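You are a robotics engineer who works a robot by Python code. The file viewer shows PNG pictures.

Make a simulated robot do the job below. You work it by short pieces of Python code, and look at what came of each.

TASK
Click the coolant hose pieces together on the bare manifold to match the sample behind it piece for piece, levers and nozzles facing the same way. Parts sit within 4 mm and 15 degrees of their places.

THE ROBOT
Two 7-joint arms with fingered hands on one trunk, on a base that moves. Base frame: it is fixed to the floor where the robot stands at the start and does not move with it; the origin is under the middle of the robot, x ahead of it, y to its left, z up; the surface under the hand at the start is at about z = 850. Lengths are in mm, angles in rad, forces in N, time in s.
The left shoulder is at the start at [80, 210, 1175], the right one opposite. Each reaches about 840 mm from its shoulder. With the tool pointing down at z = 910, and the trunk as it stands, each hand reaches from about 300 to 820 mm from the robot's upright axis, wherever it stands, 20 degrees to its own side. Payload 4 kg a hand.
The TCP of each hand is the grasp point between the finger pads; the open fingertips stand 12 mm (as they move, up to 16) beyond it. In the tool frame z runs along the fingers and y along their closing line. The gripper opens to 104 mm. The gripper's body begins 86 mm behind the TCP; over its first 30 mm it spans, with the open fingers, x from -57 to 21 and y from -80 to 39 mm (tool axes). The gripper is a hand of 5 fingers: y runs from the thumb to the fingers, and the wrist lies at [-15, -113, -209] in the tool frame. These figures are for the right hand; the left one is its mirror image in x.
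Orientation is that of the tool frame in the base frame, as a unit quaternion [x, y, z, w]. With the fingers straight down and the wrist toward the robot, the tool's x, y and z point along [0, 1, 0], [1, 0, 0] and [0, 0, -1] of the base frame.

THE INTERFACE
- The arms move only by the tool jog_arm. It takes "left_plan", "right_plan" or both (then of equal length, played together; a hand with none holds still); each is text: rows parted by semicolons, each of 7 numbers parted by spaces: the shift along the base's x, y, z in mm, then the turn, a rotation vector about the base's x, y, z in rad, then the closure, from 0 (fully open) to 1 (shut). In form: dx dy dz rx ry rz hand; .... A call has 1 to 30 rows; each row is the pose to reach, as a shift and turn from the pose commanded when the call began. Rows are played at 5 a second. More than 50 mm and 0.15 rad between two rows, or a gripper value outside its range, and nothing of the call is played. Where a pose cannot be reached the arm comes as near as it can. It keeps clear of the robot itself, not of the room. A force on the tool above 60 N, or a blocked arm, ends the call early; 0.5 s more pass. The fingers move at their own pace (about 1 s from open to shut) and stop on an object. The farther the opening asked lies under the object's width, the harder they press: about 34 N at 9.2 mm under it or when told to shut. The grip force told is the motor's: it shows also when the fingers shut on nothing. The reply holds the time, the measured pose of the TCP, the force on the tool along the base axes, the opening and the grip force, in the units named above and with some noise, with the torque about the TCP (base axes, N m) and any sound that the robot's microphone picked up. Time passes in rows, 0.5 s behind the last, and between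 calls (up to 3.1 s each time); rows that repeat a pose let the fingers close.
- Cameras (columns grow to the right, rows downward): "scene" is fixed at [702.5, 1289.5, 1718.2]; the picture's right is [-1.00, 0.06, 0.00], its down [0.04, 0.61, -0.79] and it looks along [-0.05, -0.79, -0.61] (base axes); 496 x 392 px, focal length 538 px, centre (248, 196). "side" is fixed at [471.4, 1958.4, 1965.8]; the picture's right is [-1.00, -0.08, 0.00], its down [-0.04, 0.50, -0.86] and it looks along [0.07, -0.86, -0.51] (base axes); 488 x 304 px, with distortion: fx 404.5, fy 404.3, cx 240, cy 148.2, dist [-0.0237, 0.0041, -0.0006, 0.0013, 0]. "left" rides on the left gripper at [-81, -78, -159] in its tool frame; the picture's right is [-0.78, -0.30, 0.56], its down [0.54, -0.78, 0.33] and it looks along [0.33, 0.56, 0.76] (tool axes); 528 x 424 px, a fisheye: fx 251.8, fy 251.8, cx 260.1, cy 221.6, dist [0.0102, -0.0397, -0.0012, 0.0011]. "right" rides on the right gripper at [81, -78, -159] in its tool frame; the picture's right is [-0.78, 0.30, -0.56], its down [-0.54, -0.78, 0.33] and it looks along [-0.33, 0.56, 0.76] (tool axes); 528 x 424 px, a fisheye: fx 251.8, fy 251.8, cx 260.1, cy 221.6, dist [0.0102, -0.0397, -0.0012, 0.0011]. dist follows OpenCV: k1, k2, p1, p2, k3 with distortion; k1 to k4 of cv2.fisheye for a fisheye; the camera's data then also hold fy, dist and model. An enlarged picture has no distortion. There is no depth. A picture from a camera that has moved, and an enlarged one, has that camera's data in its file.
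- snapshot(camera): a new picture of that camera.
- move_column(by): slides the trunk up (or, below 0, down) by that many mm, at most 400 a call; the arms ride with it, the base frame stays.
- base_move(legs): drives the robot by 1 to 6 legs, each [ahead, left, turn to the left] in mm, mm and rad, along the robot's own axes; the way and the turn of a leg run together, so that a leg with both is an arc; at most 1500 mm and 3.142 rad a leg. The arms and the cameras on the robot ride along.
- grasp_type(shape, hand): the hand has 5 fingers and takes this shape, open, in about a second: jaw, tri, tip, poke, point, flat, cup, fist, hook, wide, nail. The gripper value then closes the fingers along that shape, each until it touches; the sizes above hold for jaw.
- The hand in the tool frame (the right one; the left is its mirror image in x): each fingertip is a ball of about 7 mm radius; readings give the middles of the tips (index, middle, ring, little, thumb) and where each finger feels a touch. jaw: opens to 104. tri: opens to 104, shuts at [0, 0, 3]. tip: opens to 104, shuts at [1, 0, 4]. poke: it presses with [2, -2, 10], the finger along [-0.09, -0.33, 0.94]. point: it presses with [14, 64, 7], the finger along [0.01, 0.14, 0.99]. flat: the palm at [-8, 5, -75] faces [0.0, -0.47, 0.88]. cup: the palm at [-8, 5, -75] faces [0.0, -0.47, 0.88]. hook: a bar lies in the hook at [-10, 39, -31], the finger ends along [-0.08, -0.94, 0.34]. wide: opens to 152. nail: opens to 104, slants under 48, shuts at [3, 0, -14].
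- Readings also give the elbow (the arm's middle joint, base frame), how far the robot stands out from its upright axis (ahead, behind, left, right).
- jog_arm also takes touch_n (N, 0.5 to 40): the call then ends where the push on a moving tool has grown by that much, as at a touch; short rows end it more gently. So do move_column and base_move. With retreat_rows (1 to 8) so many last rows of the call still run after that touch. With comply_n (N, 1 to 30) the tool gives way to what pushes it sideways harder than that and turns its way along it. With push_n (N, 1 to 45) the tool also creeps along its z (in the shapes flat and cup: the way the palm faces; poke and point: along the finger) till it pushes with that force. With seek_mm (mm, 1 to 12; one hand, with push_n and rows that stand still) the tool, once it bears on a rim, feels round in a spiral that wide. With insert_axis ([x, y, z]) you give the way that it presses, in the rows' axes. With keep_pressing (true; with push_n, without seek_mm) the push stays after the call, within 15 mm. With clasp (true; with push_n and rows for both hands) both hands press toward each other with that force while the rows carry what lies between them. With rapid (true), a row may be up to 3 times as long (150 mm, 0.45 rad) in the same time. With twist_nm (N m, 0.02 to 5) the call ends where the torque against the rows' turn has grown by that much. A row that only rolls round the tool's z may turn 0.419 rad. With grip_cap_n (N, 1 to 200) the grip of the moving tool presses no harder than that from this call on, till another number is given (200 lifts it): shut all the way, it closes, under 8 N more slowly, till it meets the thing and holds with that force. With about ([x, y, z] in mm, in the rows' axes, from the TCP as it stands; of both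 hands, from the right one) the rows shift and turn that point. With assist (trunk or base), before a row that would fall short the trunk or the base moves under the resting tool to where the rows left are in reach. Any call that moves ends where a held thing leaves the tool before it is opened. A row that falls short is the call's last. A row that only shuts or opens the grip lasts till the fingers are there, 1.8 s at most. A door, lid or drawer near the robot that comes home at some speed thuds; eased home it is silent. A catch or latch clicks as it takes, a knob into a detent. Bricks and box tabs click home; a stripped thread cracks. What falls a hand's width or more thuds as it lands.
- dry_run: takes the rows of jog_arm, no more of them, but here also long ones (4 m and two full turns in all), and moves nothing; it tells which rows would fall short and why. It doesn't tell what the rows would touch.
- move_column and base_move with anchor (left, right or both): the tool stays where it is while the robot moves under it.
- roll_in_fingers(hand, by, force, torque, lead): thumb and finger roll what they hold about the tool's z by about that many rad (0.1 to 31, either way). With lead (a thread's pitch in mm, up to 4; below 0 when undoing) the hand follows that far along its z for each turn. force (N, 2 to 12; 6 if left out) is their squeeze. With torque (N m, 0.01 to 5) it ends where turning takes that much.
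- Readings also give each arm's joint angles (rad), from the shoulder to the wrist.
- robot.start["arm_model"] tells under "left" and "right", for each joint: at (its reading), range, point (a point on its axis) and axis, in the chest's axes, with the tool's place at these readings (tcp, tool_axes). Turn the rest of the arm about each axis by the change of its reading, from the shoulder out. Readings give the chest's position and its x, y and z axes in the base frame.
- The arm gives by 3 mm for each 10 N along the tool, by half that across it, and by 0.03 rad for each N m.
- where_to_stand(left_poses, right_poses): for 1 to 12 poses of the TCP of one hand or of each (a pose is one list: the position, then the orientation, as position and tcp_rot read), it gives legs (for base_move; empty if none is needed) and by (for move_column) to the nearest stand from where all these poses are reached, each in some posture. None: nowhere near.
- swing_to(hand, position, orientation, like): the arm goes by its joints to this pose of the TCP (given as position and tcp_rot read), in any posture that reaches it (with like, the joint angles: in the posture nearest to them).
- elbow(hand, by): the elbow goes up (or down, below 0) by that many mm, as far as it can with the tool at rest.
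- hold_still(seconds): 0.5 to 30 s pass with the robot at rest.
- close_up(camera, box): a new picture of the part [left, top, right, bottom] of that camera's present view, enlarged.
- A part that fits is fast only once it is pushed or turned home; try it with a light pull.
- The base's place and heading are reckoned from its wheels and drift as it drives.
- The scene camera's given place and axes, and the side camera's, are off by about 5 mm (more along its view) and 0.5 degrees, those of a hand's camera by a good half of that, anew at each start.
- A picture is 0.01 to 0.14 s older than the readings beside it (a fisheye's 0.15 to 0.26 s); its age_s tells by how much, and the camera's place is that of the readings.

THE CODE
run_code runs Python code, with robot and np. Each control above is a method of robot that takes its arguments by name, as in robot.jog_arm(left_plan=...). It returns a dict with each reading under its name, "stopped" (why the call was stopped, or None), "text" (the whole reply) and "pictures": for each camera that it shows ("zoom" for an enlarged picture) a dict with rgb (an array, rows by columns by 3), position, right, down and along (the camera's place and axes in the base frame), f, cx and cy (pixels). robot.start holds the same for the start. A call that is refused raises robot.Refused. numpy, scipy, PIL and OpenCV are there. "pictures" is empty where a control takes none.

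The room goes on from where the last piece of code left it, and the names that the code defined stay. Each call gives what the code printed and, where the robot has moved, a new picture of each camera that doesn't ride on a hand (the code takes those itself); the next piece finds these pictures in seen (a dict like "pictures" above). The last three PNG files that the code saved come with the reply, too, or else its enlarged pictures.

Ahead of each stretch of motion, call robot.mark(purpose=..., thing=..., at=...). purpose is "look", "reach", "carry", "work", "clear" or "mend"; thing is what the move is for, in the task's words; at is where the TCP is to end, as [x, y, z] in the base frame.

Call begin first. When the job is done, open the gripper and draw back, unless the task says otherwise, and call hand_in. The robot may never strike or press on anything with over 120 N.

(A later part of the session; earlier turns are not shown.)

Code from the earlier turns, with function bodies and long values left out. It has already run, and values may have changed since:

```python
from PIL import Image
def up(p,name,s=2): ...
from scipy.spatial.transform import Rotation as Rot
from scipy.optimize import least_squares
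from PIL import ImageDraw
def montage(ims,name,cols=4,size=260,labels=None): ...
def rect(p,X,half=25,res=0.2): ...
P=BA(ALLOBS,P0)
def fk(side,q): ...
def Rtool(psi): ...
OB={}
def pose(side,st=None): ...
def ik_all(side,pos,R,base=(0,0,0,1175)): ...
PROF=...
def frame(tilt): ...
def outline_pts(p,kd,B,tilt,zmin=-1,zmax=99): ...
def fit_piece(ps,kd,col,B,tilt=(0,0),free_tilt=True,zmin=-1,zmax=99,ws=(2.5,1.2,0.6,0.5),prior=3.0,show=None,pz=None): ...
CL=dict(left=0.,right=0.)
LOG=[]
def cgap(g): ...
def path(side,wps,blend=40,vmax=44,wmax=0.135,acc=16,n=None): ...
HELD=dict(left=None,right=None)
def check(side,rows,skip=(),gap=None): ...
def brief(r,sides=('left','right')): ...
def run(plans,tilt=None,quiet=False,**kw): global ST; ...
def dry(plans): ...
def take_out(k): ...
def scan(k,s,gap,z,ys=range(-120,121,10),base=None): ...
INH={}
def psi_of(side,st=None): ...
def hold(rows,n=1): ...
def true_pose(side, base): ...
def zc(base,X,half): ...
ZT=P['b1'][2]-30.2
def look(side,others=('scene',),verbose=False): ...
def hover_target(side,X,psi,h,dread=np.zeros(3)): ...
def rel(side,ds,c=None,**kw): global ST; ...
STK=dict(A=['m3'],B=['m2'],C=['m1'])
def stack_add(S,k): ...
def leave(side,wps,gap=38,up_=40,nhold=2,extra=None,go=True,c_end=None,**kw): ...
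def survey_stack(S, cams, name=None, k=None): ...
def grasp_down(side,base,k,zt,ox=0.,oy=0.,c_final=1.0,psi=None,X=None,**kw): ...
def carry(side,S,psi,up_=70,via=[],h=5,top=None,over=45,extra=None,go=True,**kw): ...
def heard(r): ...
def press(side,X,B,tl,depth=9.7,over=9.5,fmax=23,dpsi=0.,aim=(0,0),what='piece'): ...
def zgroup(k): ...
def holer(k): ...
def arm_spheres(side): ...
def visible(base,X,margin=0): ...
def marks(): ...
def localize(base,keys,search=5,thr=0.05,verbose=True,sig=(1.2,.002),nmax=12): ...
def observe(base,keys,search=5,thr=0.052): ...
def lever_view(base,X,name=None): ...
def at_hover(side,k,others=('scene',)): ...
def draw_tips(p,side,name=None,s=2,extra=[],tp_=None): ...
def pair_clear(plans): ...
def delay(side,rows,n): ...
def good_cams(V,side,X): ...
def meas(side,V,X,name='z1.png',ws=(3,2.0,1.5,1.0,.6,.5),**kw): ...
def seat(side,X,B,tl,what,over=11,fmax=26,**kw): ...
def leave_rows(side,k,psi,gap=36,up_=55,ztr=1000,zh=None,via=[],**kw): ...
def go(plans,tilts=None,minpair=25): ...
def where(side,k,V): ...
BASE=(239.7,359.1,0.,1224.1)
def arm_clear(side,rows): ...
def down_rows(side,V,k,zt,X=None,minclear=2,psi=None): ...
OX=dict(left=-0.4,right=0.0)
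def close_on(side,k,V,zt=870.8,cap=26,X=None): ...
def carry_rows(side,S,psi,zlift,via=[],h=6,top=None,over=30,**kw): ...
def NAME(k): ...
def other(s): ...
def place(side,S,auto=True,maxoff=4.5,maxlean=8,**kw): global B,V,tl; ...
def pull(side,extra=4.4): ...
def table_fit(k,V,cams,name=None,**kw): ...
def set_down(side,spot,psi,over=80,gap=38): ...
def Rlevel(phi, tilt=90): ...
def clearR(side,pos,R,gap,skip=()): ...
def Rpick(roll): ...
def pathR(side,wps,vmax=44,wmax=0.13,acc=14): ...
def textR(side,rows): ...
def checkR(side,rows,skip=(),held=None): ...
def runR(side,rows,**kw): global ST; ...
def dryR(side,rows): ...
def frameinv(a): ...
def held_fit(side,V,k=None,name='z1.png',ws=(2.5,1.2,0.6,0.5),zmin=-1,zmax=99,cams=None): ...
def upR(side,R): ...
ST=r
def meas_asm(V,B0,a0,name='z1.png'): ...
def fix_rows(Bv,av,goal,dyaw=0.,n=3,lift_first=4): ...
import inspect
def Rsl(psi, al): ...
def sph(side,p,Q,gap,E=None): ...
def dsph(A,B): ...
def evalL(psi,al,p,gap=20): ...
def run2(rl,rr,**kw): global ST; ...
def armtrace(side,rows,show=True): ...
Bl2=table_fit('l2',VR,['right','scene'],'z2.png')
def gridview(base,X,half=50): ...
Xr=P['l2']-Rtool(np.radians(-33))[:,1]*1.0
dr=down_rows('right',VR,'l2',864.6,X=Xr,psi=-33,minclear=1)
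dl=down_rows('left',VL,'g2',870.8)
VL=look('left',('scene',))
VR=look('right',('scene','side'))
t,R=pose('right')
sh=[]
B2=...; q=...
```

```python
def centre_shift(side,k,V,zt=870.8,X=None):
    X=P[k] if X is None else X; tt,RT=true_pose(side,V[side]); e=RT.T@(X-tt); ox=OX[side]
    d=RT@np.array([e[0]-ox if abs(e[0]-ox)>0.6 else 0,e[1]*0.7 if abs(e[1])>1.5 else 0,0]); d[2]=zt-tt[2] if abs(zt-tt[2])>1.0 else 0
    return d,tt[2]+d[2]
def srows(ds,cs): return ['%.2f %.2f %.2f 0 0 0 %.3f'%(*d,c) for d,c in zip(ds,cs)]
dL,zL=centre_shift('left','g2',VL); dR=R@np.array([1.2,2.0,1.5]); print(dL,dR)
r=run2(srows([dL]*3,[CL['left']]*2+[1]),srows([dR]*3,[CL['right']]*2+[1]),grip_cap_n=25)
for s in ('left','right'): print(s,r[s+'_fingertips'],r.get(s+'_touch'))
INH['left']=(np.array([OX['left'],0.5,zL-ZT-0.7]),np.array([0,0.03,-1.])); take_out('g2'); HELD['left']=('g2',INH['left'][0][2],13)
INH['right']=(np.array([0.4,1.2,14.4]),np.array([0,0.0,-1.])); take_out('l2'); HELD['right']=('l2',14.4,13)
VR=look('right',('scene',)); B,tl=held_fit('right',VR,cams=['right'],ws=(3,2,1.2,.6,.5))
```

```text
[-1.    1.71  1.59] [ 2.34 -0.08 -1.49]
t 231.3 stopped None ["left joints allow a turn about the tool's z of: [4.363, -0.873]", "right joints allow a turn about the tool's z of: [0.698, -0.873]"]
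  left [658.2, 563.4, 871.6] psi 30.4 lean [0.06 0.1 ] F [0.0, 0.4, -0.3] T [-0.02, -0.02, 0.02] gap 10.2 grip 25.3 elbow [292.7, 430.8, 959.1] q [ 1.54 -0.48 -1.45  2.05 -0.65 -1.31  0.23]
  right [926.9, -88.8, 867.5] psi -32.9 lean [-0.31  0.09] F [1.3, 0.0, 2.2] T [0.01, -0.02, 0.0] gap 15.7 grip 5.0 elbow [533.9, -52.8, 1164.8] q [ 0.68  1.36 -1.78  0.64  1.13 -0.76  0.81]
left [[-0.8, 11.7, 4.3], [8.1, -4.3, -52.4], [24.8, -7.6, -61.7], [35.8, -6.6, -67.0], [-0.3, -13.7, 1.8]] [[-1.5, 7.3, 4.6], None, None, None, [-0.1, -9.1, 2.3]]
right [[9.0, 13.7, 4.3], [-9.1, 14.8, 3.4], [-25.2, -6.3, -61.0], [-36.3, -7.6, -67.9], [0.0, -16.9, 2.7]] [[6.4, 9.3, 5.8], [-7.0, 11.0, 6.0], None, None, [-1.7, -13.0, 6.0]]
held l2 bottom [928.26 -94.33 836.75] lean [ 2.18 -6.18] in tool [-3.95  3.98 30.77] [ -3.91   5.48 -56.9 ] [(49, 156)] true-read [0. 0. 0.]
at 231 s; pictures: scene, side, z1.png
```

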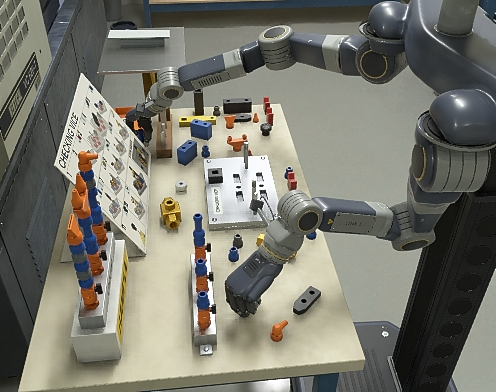

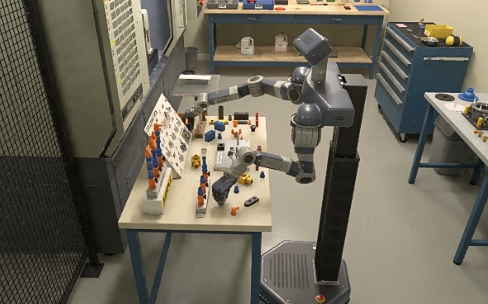

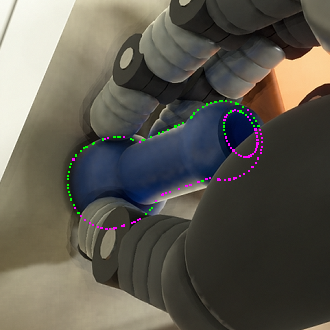

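```python
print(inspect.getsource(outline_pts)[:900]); 
try: print(PROF['l'])
except Exception as e: print(e)
r=rel('right',[(0,0,0),(0,0,-1.5),(0,0,-2.8),(0,0,-2.8),(0,0,-2.8)],c=cgap(24),touch_n=5)
VR=look('right',()); t,R=pose('right'); sh=[]
B2,tl_,q=fit_piece([zc(VR['right'],np.r_[P['l2'][:2],878],44)],'l','b',np.r_[928.3,-90.1,ZT],free_tilt=False,show=sh,ws=(3,2,1.2,.6,.5),pz=0.3); print(B2,q,'in tool',R.T@(B2-t),ST['right_fingertips'],r.get('right_touch'))
montage(sh,'z1.png',cols=1,size=500)
```

```text
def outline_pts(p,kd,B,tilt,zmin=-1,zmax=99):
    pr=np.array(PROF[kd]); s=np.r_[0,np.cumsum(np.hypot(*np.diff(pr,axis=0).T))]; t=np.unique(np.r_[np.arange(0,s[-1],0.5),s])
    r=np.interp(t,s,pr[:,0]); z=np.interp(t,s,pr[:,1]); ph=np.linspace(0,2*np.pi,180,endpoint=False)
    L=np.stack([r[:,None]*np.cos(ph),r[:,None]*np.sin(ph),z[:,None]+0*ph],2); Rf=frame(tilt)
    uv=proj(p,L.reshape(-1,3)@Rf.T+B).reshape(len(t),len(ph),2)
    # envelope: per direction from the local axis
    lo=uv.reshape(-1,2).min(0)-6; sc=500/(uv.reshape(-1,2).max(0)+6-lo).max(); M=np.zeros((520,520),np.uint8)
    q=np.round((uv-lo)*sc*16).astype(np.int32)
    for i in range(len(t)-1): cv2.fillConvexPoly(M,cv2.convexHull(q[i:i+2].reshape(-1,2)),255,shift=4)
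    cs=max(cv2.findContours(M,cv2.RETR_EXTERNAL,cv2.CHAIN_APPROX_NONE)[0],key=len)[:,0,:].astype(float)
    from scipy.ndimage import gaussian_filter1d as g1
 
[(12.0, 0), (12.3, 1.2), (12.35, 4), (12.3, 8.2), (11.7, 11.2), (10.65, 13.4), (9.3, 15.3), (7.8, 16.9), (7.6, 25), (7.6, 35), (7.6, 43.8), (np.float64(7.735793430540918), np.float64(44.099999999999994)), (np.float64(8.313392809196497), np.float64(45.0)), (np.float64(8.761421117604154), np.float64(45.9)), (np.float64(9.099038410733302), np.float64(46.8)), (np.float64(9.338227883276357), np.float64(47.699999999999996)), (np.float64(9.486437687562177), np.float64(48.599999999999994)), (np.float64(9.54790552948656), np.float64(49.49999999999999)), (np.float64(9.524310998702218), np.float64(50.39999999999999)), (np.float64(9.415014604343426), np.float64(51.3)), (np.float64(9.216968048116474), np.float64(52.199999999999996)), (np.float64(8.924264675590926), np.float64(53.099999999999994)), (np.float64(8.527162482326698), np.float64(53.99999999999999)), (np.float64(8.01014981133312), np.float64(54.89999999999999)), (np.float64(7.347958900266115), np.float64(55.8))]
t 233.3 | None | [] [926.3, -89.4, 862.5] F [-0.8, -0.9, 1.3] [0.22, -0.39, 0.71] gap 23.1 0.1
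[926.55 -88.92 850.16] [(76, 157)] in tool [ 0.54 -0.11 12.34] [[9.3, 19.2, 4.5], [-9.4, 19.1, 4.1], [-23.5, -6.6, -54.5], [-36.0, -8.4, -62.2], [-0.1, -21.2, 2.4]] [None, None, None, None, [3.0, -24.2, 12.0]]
at 233 s; pictures: scene, side, z1.png
```

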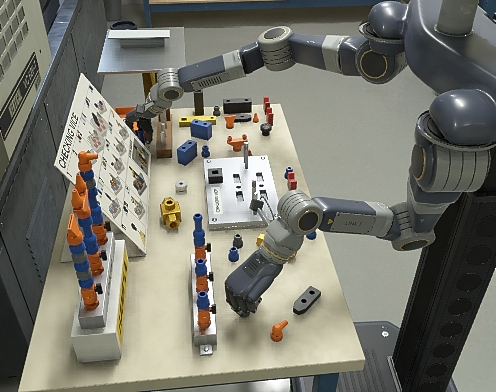

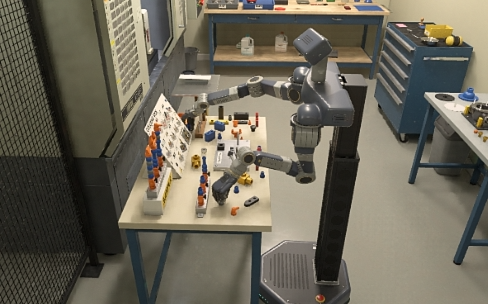

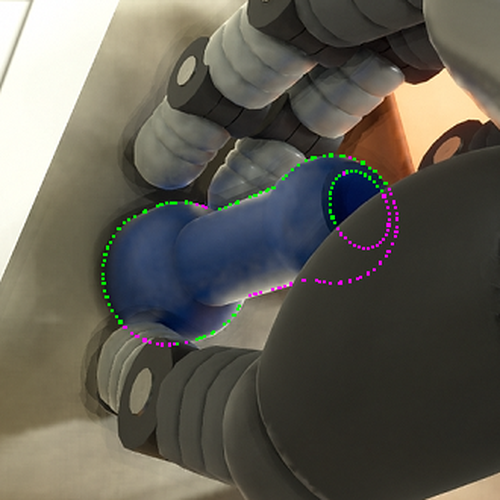

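```python
r=rel('right',[(0,0,0.8)]*3,c=[cgap(20),1,1],grip_cap_n=25)
print(r['right_fingertips'],r.get('right_touch'))
VR=look('right',()); t,R=pose('right'); sh=[]
B2,tl_,q=fit_piece([zc(VR['right'],np.r_[P['l2'][:2],878],44)],'l','b',B2,free_tilt=True,show=sh,ws=(2,1.2,.6,.5),pz=0.1); print(B2,np.degrees(tl_),q,'in tool',R.T@(B2-t))
montage(sh,'z1.png',cols=1,size=500)
```

```text
t 234.6 | None | [] [927.6, -87.7, 864.3] F [-0.4, -0.4, 0.4] [-0.1, -0.31, 0.13] gap 17.0 24.8
[[8.9, 14.0, 3.4], [-9.7, 17.3, 4.0], [-25.3, -5.7, -63.7], [-35.6, -7.5, -69.5], [-0.5, -15.1, 1.9]] [[7.1, 10.2, 2.7], [-7.6, 13.3, 3.6], None, None, [1.0, -10.7, 2.4]]
[928.91 -90.13 850.16] [ 0.24 -0.94] [(46, 157)] in tool [-1.33  2.35 14.15]
at 235 s; pictures: scene, side, z1.png
```

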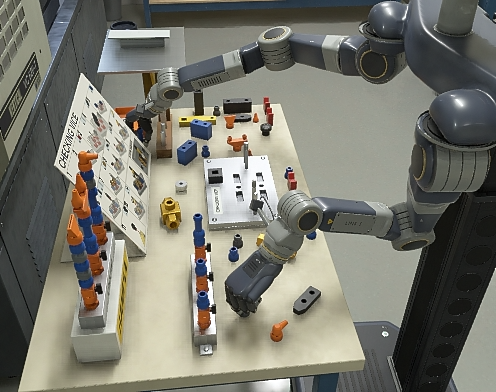

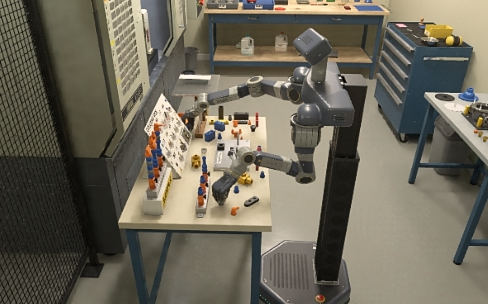

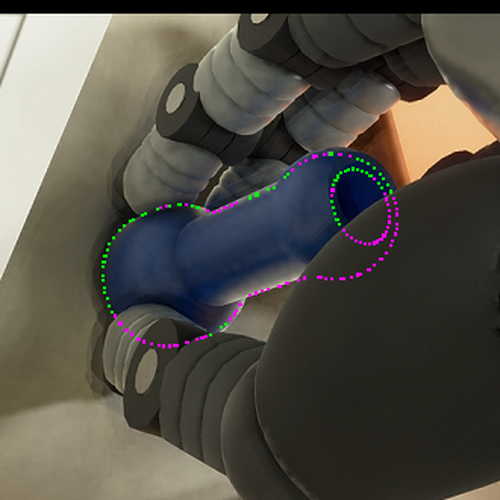

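```python
INH['right']=(np.array([-0.3,1.5,13.8]),np.array([0,0.03,-1.])); HELD['right']=('l2',13.8,13)
scan('tB2','right',22,975,range(-30,121,15),BASE)
scan('tA2','left',16,982,range(-90,61,15),BASE)
cl_,tlL=carry_rows('left','A',15,1005,over=22)
t,R=pose('right')
cr=path('right',[(np.r_[t[:2],1040],None,None,45),(np.array([850,60,1085.]),-5,None,60),(np.array([775,270,1085.]),40,None)],acc=11)
print(check('right',cr),arm_clear('right',cr),len(cr),len(cl_),pair_clear({'left':cl_,'right':cr}),dry({'left':cl_,'right':cr}))
print(cr.round(1)[:9])
```

```text
-30:2(SB_)[47]  -15:2(SB_)[52]  0:2(SB_)[61]  15:2(SB_)[69]  30:2(SB_)[79]  45:2(SB_)[86]  60:2(SB_)[91]  75:2(SB_)[88]  90:2(SB_)[82]  105:2(SB_)[54]  120:2(SB_)[24]  
-90:2(SA_)[64]  -75:2(SA_)[73]  -60:2(SA_)[75]  -45:2(SA_)[71]  -30:2(SA_)[71]  -15:2(SA_)[71]  0:2(SA_)[66]  15:2(SA_)[65]  30:2(SA_)[67]  45:2(SA_)[73]  60:2(SA_)[83]  
left carry ((np.float64(15.5), 'SA_', 11), (np.float64(5.0), 'SA_', 11)) ((107, 'clamp1'), array([ 442.,  787., 1060.])) 12
((np.float64(8.4), 'tray', 0), (np.float64(27.8), 'tray', 0)) ((71, 'post'), array([ 529.,  -60., 1260.])) 18 12 195.7 ['left hand would fall short: row 5, 6, 7, 8, 9, 10, 11, 12, 13, 14, 15, 16, 17, 18 (row 5: joint 1, 2 at its end (1 is at the shoulder); short by 22.0 mm and 0.017 rad; another posture of the arm reaches the last pose; with assist the robot looks for a place from which the rows are in reach)']
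[[ 927.6  -87.7  870.6   -0.6    1. ]
 [ 927.6  -87.7  887.3   -0.6    1. ]
 [ 927.6  -87.7  914.4   -0.6    1. ]
 [ 927.6  -87.7  952.    -0.6    1. ]
 [ 927.6  -87.7  993.8   -0.6    1. ]
 [ 922.   -77.1 1032.9   -0.5    1. ]
 [ 905.4  -45.4 1052.9   -0.4    1. ]
 [ 886.6   -9.7 1063.8   -0.3    1. ]
 [ 868.    26.2 1074.3   -0.2    1. ]]
at 235 s; pictures: scene, side
```

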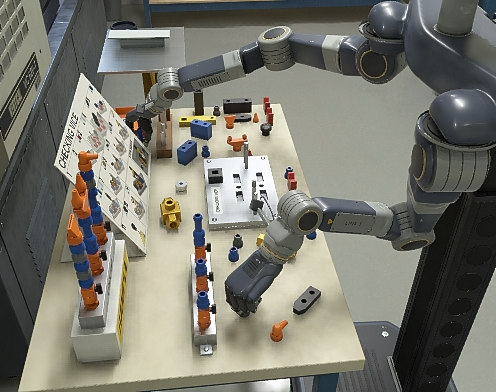

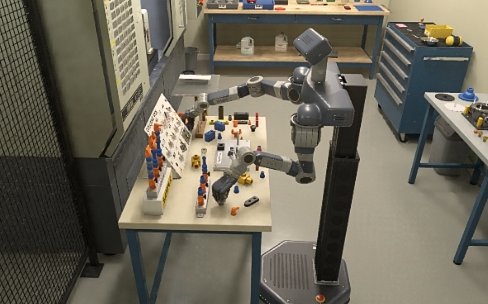

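```python
t,R=pose('left')
for ps in (-75,-45,-15,30,45,60):
    tcp,tl_=hover_target('left',P['tA2'],ps,6)
    rows=path('left',[(np.r_[t[:2],1005],None,None,40),(tcp+[0,0,22],ps,None,22),(tcp,ps,None)],acc=14)
    print(ps,dry({'left':rows}))
    rows=path('left',[(np.r_[t[:2],915],None,None,20),(np.r_[t[:2]+[-5,10],950],ps,None,30),(np.r_[t[:2]+[20,20],1005],ps,None,30),(tcp+[0,0,22],ps,None,22),(tcp,ps,None)],acc=14)
    print('   low turn',dry({'left':rows}))
```

```text
-75 ['left hand would fall short: row 5, 6, 7, 8, 9, 10, 11, 12, 13, 14, 15, 16, 17, 18, 19, 20 (row 5: joint 1, 2 at its end (1 is at the shoulder); short by 17.0 mm and 0.07 rad; another posture of the arm reaches the last pose; with assist the robot looks for a place from which the rows are in reach)']
   low turn ['left hand would fall short: row 6, 7, 8, 9, 10, 11, 12, 13, 14, 15, 16, 17, 18, 19, 20, 21 (row 6: joint 1 at its end (1 is at the shoulder); short by 3.0 mm and 0.07 rad; another posture of the arm reaches the last pose; with assist the robot looks for a place from which the rows are in reach)']
-45 ['left hand would fall short: row 5, 6, 7, 8, 9, 10, 11, 12, 13, 14, 15, 16 (row 5: joint 1, 2 at its end (1 is at the shoulder); short by 19.0 mm and 0.07 rad; another posture of the arm reaches the last pose; with assist the robot looks for a place from which the rows are in reach)']
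   low turn ['left hand would fall short: row 6, 7, 8, 9, 10, 11, 12, 13, 14, 15, 16, 17 (row 6: joint 1 at its end (1 is at the shoulder); short by 3.0 mm and 0.087 rad; another posture of the arm reaches the last pose; with assist the robot looks for a place from which the rows are in reach)']
-15 ['left hand would fall short: row 5, 6, 7, 8, 9, 10, 11, 12 (row 5: joint 1, 2 at its end (1 is at the shoulder); short by 21.0 mm and 0.07 rad; another posture of the arm reaches the last pose; with assist the robot looks for a place from which the rows are in reach)']
   low turn ['left hand would fall short: row 6, 7, 8, 9, 10, 11, 12, 13 (row 6: joint 1 at its end (1 is at the shoulder); short by 6.0 mm and 0.122 rad; another posture of the arm reaches the last pose; with assist the robot looks for a place from which the rows are in reach)']
30 ['left hand would fall short: row 5, 6, 7, 8, 9 (row 5: joint 1, 2 at its end (1 is at the shoulder); short by 20.0 mm and 0.0 rad; another posture of the arm reaches the last pose; with assist the robot looks for a place from which the rows are in reach)']
   low turn ['left hand would fall short: row 4, 5, 6, 7, 8 (row 4: joint 1, 2 at its end (1 is at the shoulder); short by 12.0 mm and 0.0 rad; another posture of the arm reaches the last pose; with assist the robot looks for a place from which the rows are in reach)']
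45 ['left hand would fall short: row 5, 6, 7, 8, 9 (row 5: joint 1, 2 at its end (1 is at the shoulder); short by 18.0 mm and 0.017 rad; another posture of the arm reaches the last pose; with assist the robot looks for a place from which the rows are in reach)']
   low turn ['left hand would fall short: row 6, 7, 8, 9 (row 6: joint 1, 2 at its end (1 is at the shoulder); short by 42.0 mm and 0.0 rad; another posture of the arm reaches the last pose; with assist the robot looks for a place from which the rows are in reach)']
60 ['left hand would fall short: row 5, 6, 7, 8, 9, 10 (row 5: joint 1, 2 at its end (1 is at the shoulder); short by 22.0 mm and 0.07 rad; another posture of the arm reaches the last pose; with assist the robot looks for a place from which the rows are in reach)']
   low turn ['left hand would fall short: row 8, 9, 10, 11 (row 8: joint 1, 2 at its end (1 is at the shoulder); short by 42.0 mm and 0.0 rad; another posture of the arm reaches the last pose; with assist the robot looks for a place from which the rows are in reach)']
at 235 s; pictures: scene, side
```

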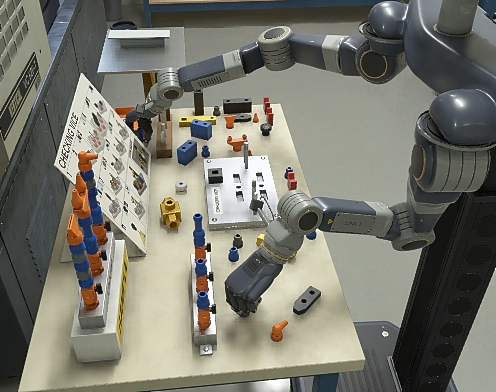

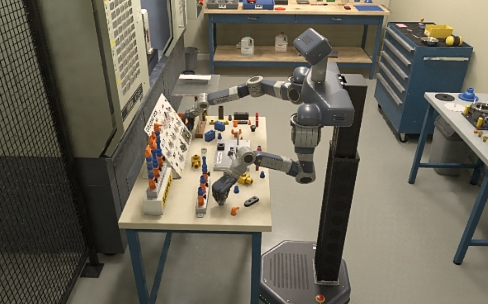

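```python
def qnear(side,p,Q,q0,lim=0.05):
    (Qs,m,Es,_),d=ik_all(side,p,Q,BASE); i=(((Qs-q0)**2).sum(1)+30*np.maximum(lim-m.min(1),0)).argmin(); return Qs[i],Es[i],m[i].min()
def qelbow(side,p,Q,E):
    (Qs,m,Es,_),d=ik_all(side,p,Q,BASE); i=(np.linalg.norm(Es-E,axis=1)+3000*np.maximum(0.2-m.min(1),0)).argmin(); return Qs[i],Es[i],m[i].min()
ch=np.array(ST['chest position']); q0=np.array(ST['left_joint angles']); print(fk('left',q0)[0]+ch,pose('left')[0])
qs,Es,ms=qnear('left',np.array([655,563,935.]),Rtool(np.radians(30)),q0); print(qs.round(2),Es,ms)
for pe,ps,E in (([715,605,1035],15,[440,790,1060]),([715,605,1035],-10,[400,810,1060]),([700,600,1030],0,[380,790,1020]),([725,608,1040],-20,[400,830,1100])):
    qe,Ee,me=qelbow('left',np.array(pe,float),Rtool(np.radians(ps)),np.array(E)); print(pe,ps,qe.round(2),Ee.round(),me.round(2))
    for f in np.linspace(0,1,9):
        p,Q,pts,_=fk('left',qs+(qe-qs)*f); p=p+ch; print('   ',p.round(),'tilt %.0f'%np.degrees(np.arccos(-Q[2,2])),clearR('left',p,Q,16),(pts[3]+ch).round())
```

```text
[656.97 562.91 873.61] [658.3 563.3 871.7]
[ 0.8   0.37 -1.15  2.15 -0.18 -1.88  0.83] [372.77 653.37 941.04] 0.12946620461705938
[715, 605, 1035] 15 [ 0.93  1.06 -1.1   2.01  0.64 -1.8   0.86] [ 455.  786. 1069.] 0.2
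    [657. 563. 935.] tilt 0 (np.float64(38.6), 'SA_') [374. 652. 940.]
    [670. 568. 945.] tilt 1 (np.float64(29.0), 'SA_') [389. 671. 950.]
    [682. 574. 955.] tilt 1 (np.float64(22.3), 'SA_') [403. 689. 961.]
    [692. 579. 967.] tilt 1 (np.float64(17.9), 'SA_') [415. 707. 975.]
    [700. 585. 979.] tilt 2 (np.float64(15.1), 'SA_') [426. 724. 990.]
    [707. 590. 992.] tilt 1 (np.float64(15.8), 'SA_') [ 436.  740. 1007.]
    [ 712.  595. 1006.] tilt 1 (np.float64(25.5), 'SA_') [ 444.  756. 1026.]
    [ 715.  600. 1020.] tilt 1 (np.float64(39.1), 'SA_') [ 451.  771. 1046.]
    [ 717.  604. 1035.] tilt 0 (np.float64(53.9), 'SA_') [ 456.  784. 1068.]
[715, 605, 1035] -10 [ 1.05  1.03 -1.06  1.97  0.9  -1.6   0.38] [ 426.  797. 1062.] 0.41
    [657. 563. 935.] tilt 0 (np.float64(38.6), 'SA_') [374. 652. 940.]
    [672. 568. 942.] tilt 0 (np.float64(28.7), 'SA_') [387. 671. 949.]
    [684. 573. 951.] tilt 0 (np.float64(18.5), 'SA_') [398. 690. 960.]
    [694. 578. 961.] tilt 1 (np.float64(16.2), 'SA_') [407. 709. 973.]
    [702. 584. 973.] tilt 1 (np.float64(14.7), 'SA_') [415. 728. 988.]
    [709. 590. 986.] tilt 1 (np.float64(13.0), 'SA_') [ 421.  746. 1004.]
    [ 713.  595. 1001.] tilt 0 (np.float64(21.7), 'SA_') [ 425.  764. 1022.]
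    [ 716.  600. 1017.] tilt 0 (np.float64(36.5), 'SA_') [ 427.  781. 1041.]
    [ 717.  604. 1035.] tilt 0 (np.float64(53.9), 'SA_') [ 427.  796. 1062.]
[700, 600, 1030] 0 [ 0.98  0.92 -1.01  2.06  0.7  -1.75  0.52] [ 432.  772. 1034.] 0.26
    [657. 563. 935.] tilt 0 (np.float64(38.6), 'SA_') [374. 652. 940.]
code133:10: RuntimeWarning: invalid value encountered in arccos
  p,Q,pts,_=fk('left',qs+(qe-qs)*f); p=p+ch; print('   ',p.round(),'tilt %.0f'%np.degrees(np.arccos(-Q[2,2])),clearR('left',p,Q,16),(pts[3]+ch).round())
    [668. 568. 943.] tilt nan (np.float64(30.3), 'SA_') [385. 668. 948.]
    [677. 573. 952.] tilt nan (np.float64(24.5), 'SA_') [395. 683. 956.]
    [684. 578. 963.] tilt nan (np.float64(22.1), 'SA_') [404. 698. 966.]
    [691. 583. 975.] tilt nan (np.float64(20.6), 'SA_') [412. 713. 978.]
    [696. 588. 987.] tilt nan (np.float64(20.7), 'SA_') [419. 728. 990.]
    [ 699.  592. 1001.] tilt nan (np.float64(25.9), 'SA_') [ 425.  743. 1004.]
    [ 701.  596. 1015.] tilt nan (np.float64(36.9), 'SA_') [ 429.  757. 1018.]
    [ 702.  599. 1030.] tilt 0 (np.float64(50.7), 'SA_') [ 433.  771. 1034.]
[725, 608, 1040] -20 [ 1.13  1.2  -1.18  1.88  1.15 -1.41  0.23] [ 417.  828. 1109.] 0.6
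    [657. 563. 935.] tilt 0 (np.float64(38.6), 'SA_') [374. 652. 940.]
    [677. 565. 942.] tilt 1 (np.float64(26.9), 'SA_') [390. 676. 952.]
    [692. 570. 951.] tilt 1 (np.float64(15.1), 'SA_') [403. 701. 967.]
    [705. 575. 961.] tilt 2 (np.float64(17.2), 'SA_') [412. 725. 985.]
    [714. 581. 973.] tilt 2 (np.float64(15.9), 'SA_') [ 419.  749. 1006.]
    [721. 587. 986.] tilt 2 (np.float64(13.9), 'SA_') [ 423.  771. 1028.]
    [ 725.  594. 1002.] tilt 2 (np.float64(23.1), 'SA_') [ 424.  792. 1053.]
    [ 727.  601. 1020.] tilt 1 (np.float64(39.1), 'SA_') [ 422.  811. 1080.]
    [ 727.  606. 1040.] tilt 0 (np.float64(58.9), 'SA_') [ 417.  827. 1109.]
at 235 s; pictures: none, as the robot has not moved
```

```python
def qnum(side,p,Q,q0):
    f=lambda q: np.r_[fk(side,q)[0]+ch-p,200*Rot.from_matrix(fk(side,q)[1]@Q.T).as_rotvec(),(q-q0)*2]
    return least_squares(f,q0).x
for z0 in (915,935):
  qs=qnum('left',np.array([655,563,z0*1.]),Rtool(np.radians(30)),q0); print(qs.round(2))
  for pe,ps,E in (([715,605,1035],-10,[400,810,1060]),([690,600,1035],0,[350,790,1020]),([690,600,1035],-30,[330,800,1040])):
    qe,Ee,me=qelbow('left',np.array(pe,float),Rtool(np.radians(ps)),np.array(E)); print(pe,ps,qe.round(2),Ee.round(),me.round(2))
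    for f in np.linspace(0,1,7):
        p,Q,pts,_=fk('left',qs+(qe-qs)*f); p=p+ch; print('   ',p.round(),'tilt %.0f'%np.degrees(np.arccos(np.clip(-Q[2,2],-1,1))),clearR('left',p,Q,16),(pts[3]+ch).round())
```

```text
[ 1.7  -0.56 -1.63  2.12 -0.72 -1.42  0.11]
[715, 605, 1035] -10 [ 1.05  1.03 -1.06  1.97  0.9  -1.6   0.38] [ 426.  797. 1062.] 0.41
    [655. 563. 915.] tilt 0 (np.float64(33.2), 'SAlever') [318. 408. 968.]
    [652. 573. 883.] tilt 1 (np.float64(25.8), 'SAlever') [299. 480. 936.]
    [654. 594. 871.] tilt 2 (np.float64(12.7), 'SAlever') [297. 559. 923.]
    [665. 616. 881.] tilt 3 (np.float64(-1.6), 'SAlever') [311. 637. 930.]
    [684. 630. 914.] tilt 2 (np.float64(-2.7), 'SA') [341. 706. 957.]
    [704. 627. 967.] tilt 1 (np.float64(0.1), 'SA_') [ 381.  761. 1002.]
    [ 717.  604. 1035.] tilt 0 (np.float64(53.9), 'SA_') [ 427.  796. 1062.]
[690, 600, 1035] 0 [ 1.04  0.99 -1.07  2.09  0.77 -1.73  0.59] [ 426.  790. 1052.] 0.28
    [655. 563. 915.] tilt 0 (np.float64(33.2), 'SAlever') [318. 408. 968.]
    [647. 575. 888.] tilt 1 (np.float64(26.7), 'SAlever') [299. 478. 936.]
    [647. 595. 881.] tilt 2 (np.float64(18.0), 'SAlever') [296. 554. 923.]
    [655. 614. 895.] tilt 2 (np.float64(9.3), 'SAlever') [310. 631. 929.]
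    [670. 624. 928.] tilt 2 (np.float64(12.3), 'SA_') [340. 699. 953.]
    [685. 620. 976.] tilt 1 (np.float64(18.1), 'SA_') [380. 753. 995.]
    [ 692.  599. 1035.] tilt 0 (np.float64(58.1), 'SA_') [ 427.  789. 1051.]
[690, 600, 1035] -30 [ 1.17  1.06 -1.08  1.96  1.19 -1.52  0.02] [ 401.  812. 1069.] 0.49
    [655. 563. 915.] tilt 0 (np.float64(33.2), 'SAlever') [318. 408. 968.]
    [656. 571. 884.] tilt 1 (np.float64(26.8), 'SAlever') [301. 481. 935.]
    [658. 589. 871.] tilt 2 (np.float64(15.8), 'SAlever') [297. 560. 923.]
    [666. 608. 882.] tilt 2 (np.float64(1.2), 'SAlever') [308. 640. 931.]
    [678. 621. 915.] tilt 2 (np.float64(-3.2), 'SAlever') [331. 712. 959.]
    [689. 619. 968.] tilt 1 (np.float64(11.1), 'SA_') [ 364.  771. 1006.]
    [ 692.  598. 1035.] tilt 0 (np.float64(60.8), 'SA_') [ 402.  811. 1068.]
[ 1.77 -0.63 -1.7   2.15 -0.77 -1.46  0.04]
[715, 605, 1035] -10 [ 1.05  1.03 -1.06  1.97  0.9  -1.6   0.38] [ 426.  797. 1062.] 0.41
    [655. 563. 935.] tilt 0 (np.float64(39.9), 'SA_') [332. 393. 978.]
    [649. 567. 894.] tilt 2 (np.float64(32.1), 'SAlever') [306. 464. 941.]
    [647. 587. 873.] tilt 4 (np.float64(21.7), 'SAlever') [297. 545. 924.]
    [656. 612. 877.] tilt 4 (np.float64(5.5), 'SAlever') [307. 627. 928.]
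    [676. 629. 908.] tilt 4 (np.float64(0.4), 'SAlever') [336. 702. 954.]
    [700. 629. 962.] tilt 2 (np.float64(0.6), 'SA_') [ 378.  760. 1000.]
    [ 717.  604. 1035.] tilt 0 (np.float64(53.9), 'SA_') [ 427.  796. 1062.]
[690, 600, 1035] 0 [ 1.04  0.99 -1.07  2.09  0.77 -1.73  0.59] [ 426.  790. 1052.] 0.28
    [655. 563. 935.] tilt 0 (np.float64(39.9), 'SA_') [332. 393. 978.]
    [644. 569. 899.] tilt 2 (np.float64(32.5), 'SAlever') [306. 462. 942.]
    [640. 588. 884.] tilt 3 (np.float64(26.0), 'SAlever') [296. 541. 924.]
    [647. 610. 892.] tilt 3 (np.float64(15.9), 'SAlever') [306. 621. 927.]
    [662. 624. 922.] tilt 3 (np.float64(15.2), 'SAlever') [335. 694. 951.]
    [681. 621. 972.] tilt 1 (np.float64(18.9), 'SA_') [377. 752. 993.]
    [ 692.  599. 1035.] tilt 0 (np.float64(58.1), 'SA_') [ 427.  789. 1051.]
[690, 600, 1035] -30 [ 1.17  1.06 -1.08  1.96  1.19 -1.52  0.02] [ 401.  812. 1069.] 0.49
    [655. 563. 935.] tilt 0 (np.float64(39.9), 'SA_') [332. 393. 978.]
    [653. 565. 895.] tilt 1 (np.float64(32.5), 'SAlever') [307. 465. 940.]
    [652. 582. 874.] tilt 3 (np.float64(24.3), 'SAlever') [297. 547. 923.]
    [658. 604. 878.] tilt 3 (np.float64(10.5), 'SAlever') [304. 630. 929.]
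    [671. 620. 908.] tilt 3 (np.float64(-0.4), 'SAlever') [326. 707. 956.]
    [685. 620. 963.] tilt 1 (np.float64(12.2), 'SA_') [ 361.  769. 1004.]
    [ 692.  598. 1035.] tilt 0 (np.float64(60.8), 'SA_') [ 402.  811. 1068.]
at 235 s; pictures: none, as the robot has not moved
```

```python
robot.mark(purpose='carry',thing='grey segment onto the left hose',at=[737.6,611.7,980.6])
r=robot.elbow(hand='left',by=-60); ST=r; LOG.append({k:v for k,v in r.items() if k!='pictures'}); brief(r)
t,R=pose('left')
for ps in (-30,0,15):
    tcp,tl_=hover_target('left',P['tA2'],ps,6)
    rows=path('left',[(np.r_[t[:2],1005],None,None,40),(tcp+[0,0,22],ps,None,22),(tcp,ps,None)],acc=14)
    print(ps,dry({'left':rows}))
```

```text
t 235.6 stopped None ['left hand out of reach, approached as far as the arm can: row 1']
  left [660.6, 564.1, 870.8] psi 30.4 lean [0.06 0.1 ] F [0.0, -0.5, -0.6] T [0.04, 0.02, 0.01] gap 10.2 grip 25.3 elbow [293.1, 517.9, 928.9] q [ 1.48 -0.18 -1.58  2.04 -0.52 -1.47  0.48]
  right [927.6, -87.3, 864.3] psi -32.9 lean [-0.31  0.09] F [-0.4, 0.2, 0.1] T [-0.01, 0.0, 0.0] gap 17.1 grip 24.6 elbow [532.4, -48.3, 1164.0] q [ 0.68  1.35 -1.78  0.63  1.13 -0.75  0.81]
-30 ['left hand would fall short: row 5, 6, 7, 8, 9, 10, 11, 12, 13, 14 (row 5: joint 1, 2 at its end (1 is at the shoulder); short by 20.0 mm and 0.07 rad; another posture of the arm reaches the last pose; with assist the robot looks for a place from which the rows are in reach)']
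0 ['left hand would fall short: row 5, 6, 7, 8, 9, 10 (row 5: joint 1, 2 at its end (1 is at the shoulder); short by 27.0 mm and 0.087 rad; another posture of the arm reaches the last pose; with assist the robot looks for a place from which the rows are in reach)']
15 ['left hand would fall short: row 5, 6, 7, 8, 9 (row 5: joint 1, 2 at its end (1 is at the shoulder); short by 20.0 mm and 0.017 rad; another posture of the arm reaches the last pose; with assist the robot looks for a place from which the rows are in reach)']
at 236 s; pictures: scene, side
```

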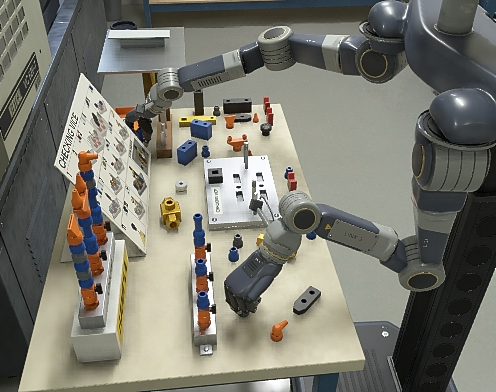

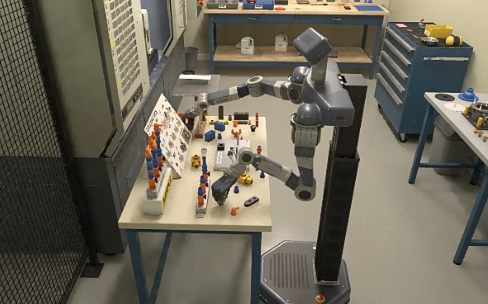

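```python
t,R=pose('left'); best=[]
for ps in (-15,-30,-45,-60):
  for z1,z2,dy in ((885,895,15),(890,915,25),(890,935,30)):
    tcp,tl_=hover_target('left',P['tA2'],ps,6)
    rows=path('left',[(np.r_[t[:2],z1],None,None,12),(np.r_[t[:2]+[-8,dy],z2],ps,None,30),(np.r_[t[:2]+[25,35],1010],ps,None,30),(tcp+[0,0,22],ps,None,22),(tcp,ps,None)],acc=14)
    d=dry({'left':rows}); print(ps,z1,z2,len(rows),check('left',rows),d[0][:110])
```

```text
-15 885 895 13 ((np.float64(15.5), 'SA_', 12), (np.float64(5.0), 'SA_', 12)) every row is in reach
-15 890 915 13 ((np.float64(15.5), 'SA_', 12), (np.float64(5.0), 'SA_', 12)) left hand would fall short: row 6, 7, 8, 9, 10, 11, 12, 13 (row 6: joint 1 at its end (1 is at the shoulder); 
-15 890 935 13 ((np.float64(15.5), 'SA_', 12), (np.float64(5.0), 'SA_', 12)) left hand would fall short: row 6, 7, 8, 9, 10, 11, 12, 13 (row 6: joint 1 at its end (1 is at the shoulder); 
-30 885 895 15 ((np.float64(13.4), 'SAlever', 9), (np.float64(5.0), 'SA_', 14)) every row is in reach
-30 890 915 15 ((np.float64(15.5), 'SA_', 14), (np.float64(5.0), 'SA_', 14)) left hand would fall short: row 7, 8 (row 7: joint 1 at its end (1 is at the shoulder); short by 6.0 mm and 0.
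-30 890 935 15 ((np.float64(15.5), 'SA_', 14), (np.float64(5.0), 'SA_', 14)) left hand would fall short: row 6, 7, 8, 9, 10, 11, 12, 13, 14, 15 (row 6: joint 1 at its end (1 is at the sho
-45 885 895 17 ((np.float64(11.3), 'SAlever', 10), (np.float64(5.0), 'SA_', 16)) every row is in reach
-45 890 915 17 ((np.float64(15.5), 'SA_', 16), (np.float64(5.0), 'SA_', 16)) left hand would fall short: row 7, 8, 9, 10, 11 (row 7: joint 1 at its end (1 is at the shoulder); short by 4.
-45 890 935 17 ((np.float64(15.5), 'SA_', 16), (np.float64(5.0), 'SA_', 16)) left hand would fall short: row 7, 8, 9, 10, 11, 12, 13, 14, 15, 16, 17 (row 7: joint 1 at its end (1 is at th
-60 885 895 19 ((np.float64(11.2), 'SAlever', 9), (np.float64(5.0), 'SA_', 18)) every row is in reach
-60 890 915 19 ((np.float64(14.6), 'SAlever', 10), (np.float64(5.0), 'SA_', 18)) every row is in reach
-60 890 935 18 ((np.float64(15.5), 'SA_', 17), (np.float64(5.0), 'SA_', 17)) left hand would fall short: row 6, 7, 8, 9, 10, 11, 12, 13, 14 (row 6: joint 1 at its end (1 is at the shoulde
at 236 s; pictures: scene, side
```

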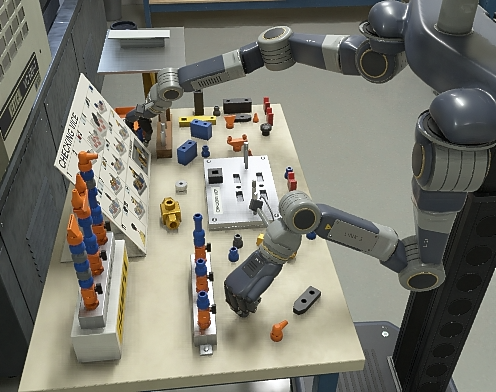

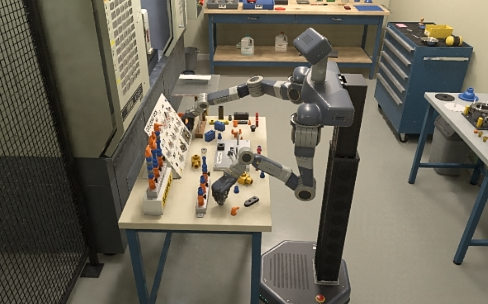

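```python
ps=-35
tcp,tl_=hover_target('left',P['tA2'],ps,6)
cl_=hold(path('left',[(np.r_[t[:2],883],None,None,12),(np.r_[t[:2]+[-10,15],892],ps,None,24),(np.r_[t[:2]+[20,35],1010],ps,None,30),(tcp+[0,0,22],ps,None,22),(tcp,ps,None)],acc=14),3)
print(check('left',cl_))
t,R=pose('right')
cr=path('right',[(np.r_[t[:2],1040],None,None,45),(np.array([850,60,1085.]),-5,None,60),(np.array([775,270,1085.]),40,None)],acc=11)
r=go({'left':cl_,'right':cr})
V=look('left',('scene','side','right')); B,tl=meas('left',V,P['tA2']); print(r['right_fingertips'],r.get('right_touch'))
up(V['right'],'z2.png')
```

```text
((np.float64(13.1), 'SAlever', 10), (np.float64(5.0), 'SA_', 18))
pair 268.6 ['every row is in reach']
t 239.8 stopped None ["left joints allow a turn about the tool's z of: [2.793, -1.396]", "right joints allow a turn about the tool's z of: [2.793, -1.745]"]
  left [735.4, 615.5, 997.5] psi -35.1 lean [0.46 0.37] F [0.2, -0.2, 0.2] T [-0.02, -0.01, -0.03] gap 10.3 grip 25.0 elbow [422.6, 769.2, 1028.1] q [ 1.01  0.89 -0.92  1.75  1.07 -1.56 -0.28]
  right [774.1, 270.1, 1084.8] psi 39.8 lean [-0.1   0.05] F [0.8, -0.1, 0.1] T [0.01, 0.02, -0.02] gap 17.2 grip 24.9 elbow [525.7, -65.1, 1249.3] q [ 0.72  1.66 -1.41  1.62  1.52 -1.1   0.24]
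held g2 bottom [731.1  613.13 976.89] lean [ 3.   -1.58] in tool [-2.53 -2.16 20.85] [ -0.11   3.22 -57.2 ] [(114, 166), (111, 163), (85, 162), (119, 161)] true-read [-0.93 -1.41  0.22]
['left', 'scene', 'side', 'right'] offset [-6.55  1.41  6.41]
[[9.3, 13.1, 2.9], [-10.6, 15.9, 3.6], [-24.8, -4.4, -65.3], [-37.5, -4.7, -71.2], [-0.5, -15.3, 1.8]] [[6.1, 9.6, 2.7], [-6.8, 13.2, 3.3], None, None, [-0.8, -11.3, 2.0]]
at 240 s; pictures: scene, side, z1.png, z2.png
```

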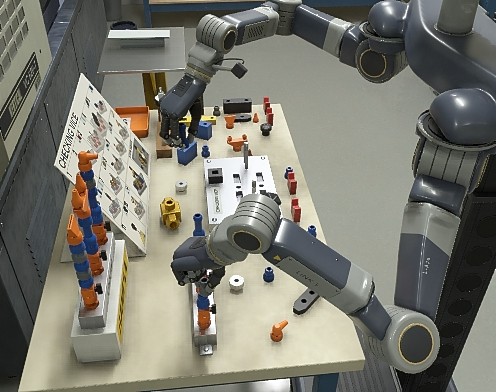

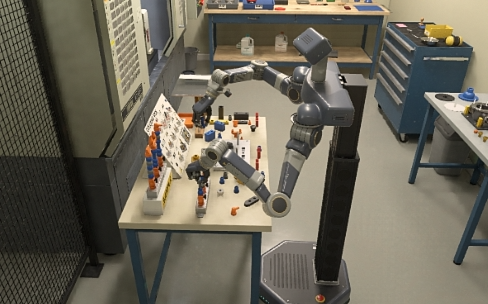

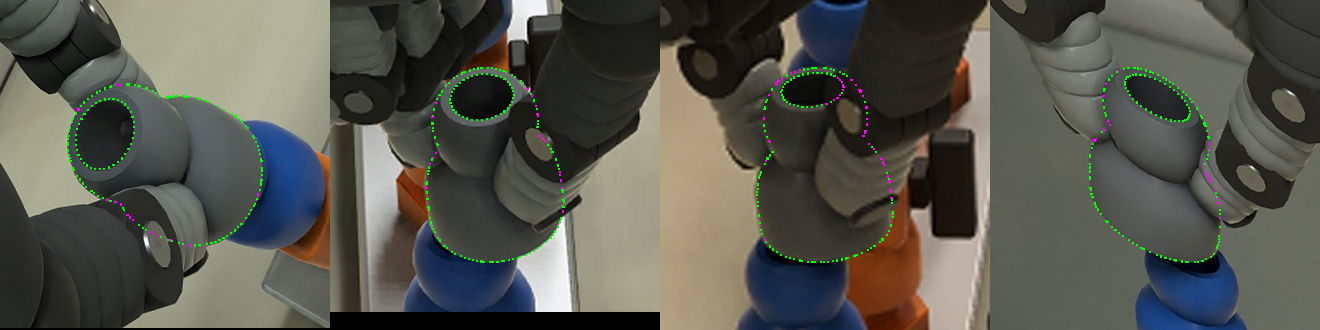

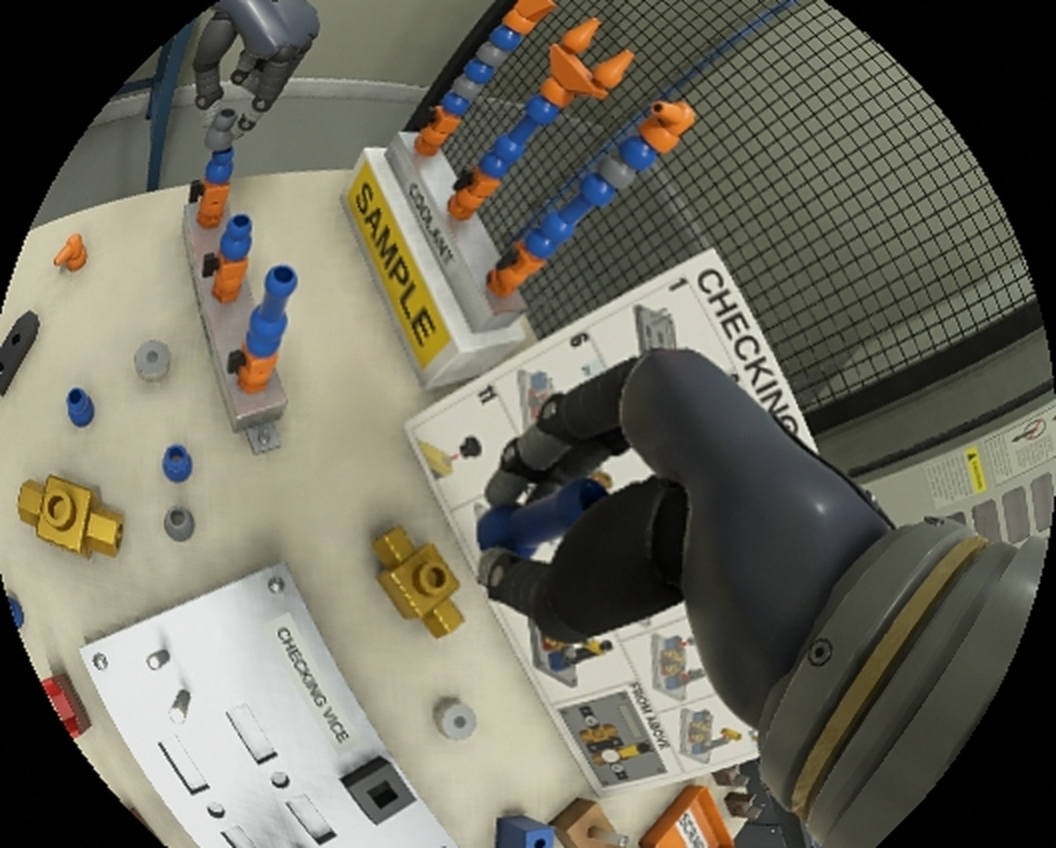

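```python
def align(side,X,B,tl,h=3.5,dpsi=0.):
    t,R=pose(side); ps=psi_of(side)+np.radians(dpsi); tn=np.arcsin(-R[:2,2])-tl
    bt=INH[side][0]; Rn=frame(tn)@Rtool(ps); d=X+[0,0,h]-B; g=t+R@bt-Rn@bt+d
    rows=np.array([np.r_[g[:2],max(g[2],t[2]+d[2]*0.3)+0.0,ps,CL[side]]]+[np.r_[g,ps,CL[side]]]*3)
    r=run({side:rows},tilt={side:np.r_[tn,1]},quiet=True); print('align',r[side+'_position'],r[side+'_wrist_force'])
def pull(side,extra=2.6):
    F=np.array(ST[side+'_wrist_force']); Fz=max(F[2],0); z0=ST[side+'_position'][2]; a=(0.49 if side=='left' else 0.52)*Fz; l=np.where(abs(F[:2])>1.2,F[:2]*0.25,0)
    r=rel(side,[(*l,z) for z in (a*.5,a,a+extra,a+extra,a+extra)]); F=r[side+'_mean force'][2]
    if 'pop' not in heard(r) and -1.8<F:
        e=min(2.0,(F+3.0)*0.55); r=rel(side,[(0,0,e)]*3); F=r[side+'_mean force'][2]
    dz=r[side+'_position'][2]-z0; ok='pop' not in heard(r) and F<-1.5; print('pull: rose %.1f, force %.1f'%(dz,F),'HOLDS' if ok else 'NOT SURE'); return ok
def place(side,S,X=None,first=None,maxoff=3.2,maxlean=6,depth=9.7,add=True,**kw):
    global V,B,tl
    X=P[STK[S][-1]] if X is None else X; oth=('scene','side',other(side))
    if first is None: V=look(side,oth); B,tl=meas(side,V,X)
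    off=np.linalg.norm((B-X)[:2]); ln=np.degrees(np.linalg.norm(tl))
    if off>9 or ln>12 or not 2<(B-X)[2]<12: print('not pressed'); return False
    if off>maxoff or ln>maxlean:
        align(side,X,B,tl); V=look(side,oth); B,tl=meas(side,V,X)
        if np.linalg.norm((B-X)[:2])>maxoff or np.degrees(np.linalg.norm(tl))>maxlean: print('not pressed'); return False
    ok=seat(side,X,B,tl,NAME(HELD[side][0]),depth=depth,**kw)
    V=look(side,oth); B,tl=meas(side,V,X,name='z2.png'); ok=ok and abs((B-X)[2]+depth)<0.7
    if ok and add: stack_add(S,HELD[side][0]); HELD[side]=None
    print('SEATED' if ok else 'NOT SEATED'); return ok
place('left','A',first=True,over=10,fmax=23)
```

```text
align [740.5, 612.5, 993.8] [0.8, 0.3, 0.1]
held g2 bottom [738.08 612.31 974.06] lean [-0.08  0.19] in tool [-1.2  -2.21 18.7 ] [  0.13   3.03 -57.22] [(146, 166), (105, 163), (105, 161), (131, 161)] true-read [-0.78  0.11 -0.95]
['left', 'scene', 'side', 'right'] offset [0.44 0.59 3.58]
press None | heard: snap | pos [739.9, 613.5, 979.6] home z 980.5 F [0.2, 2.9, 21.3] gap 10.4 25.1 [[-0.4, 8.3, 4.6], None, None, None, [-0.1, -9.1, 3.2]]
t 244.0 | None | [] [741.0, 613.6, 981.8] F [-1.2, 0.6, -5.7] [-0.33, 0.98, -4.95] gap 9.7 24.4
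pull: rose 2.2, force -5.0 HOLDS
held g2 bottom [737.59 611.6  960.94] lean [ 0.32 -0.1 ] in tool [-2.99 -2.15 20.63] [  0.44   3.3  -57.2 ] [(140, 165), (116, 162), (105, 161), (136, 162)] true-read [-0.88 -0.27 -0.13]
['left', 'scene', 'side', 'right'] offset [-0.05 -0.12 -9.54]
SEATED
at 244 s; pictures: scene, side, z1.png, z2.png
```

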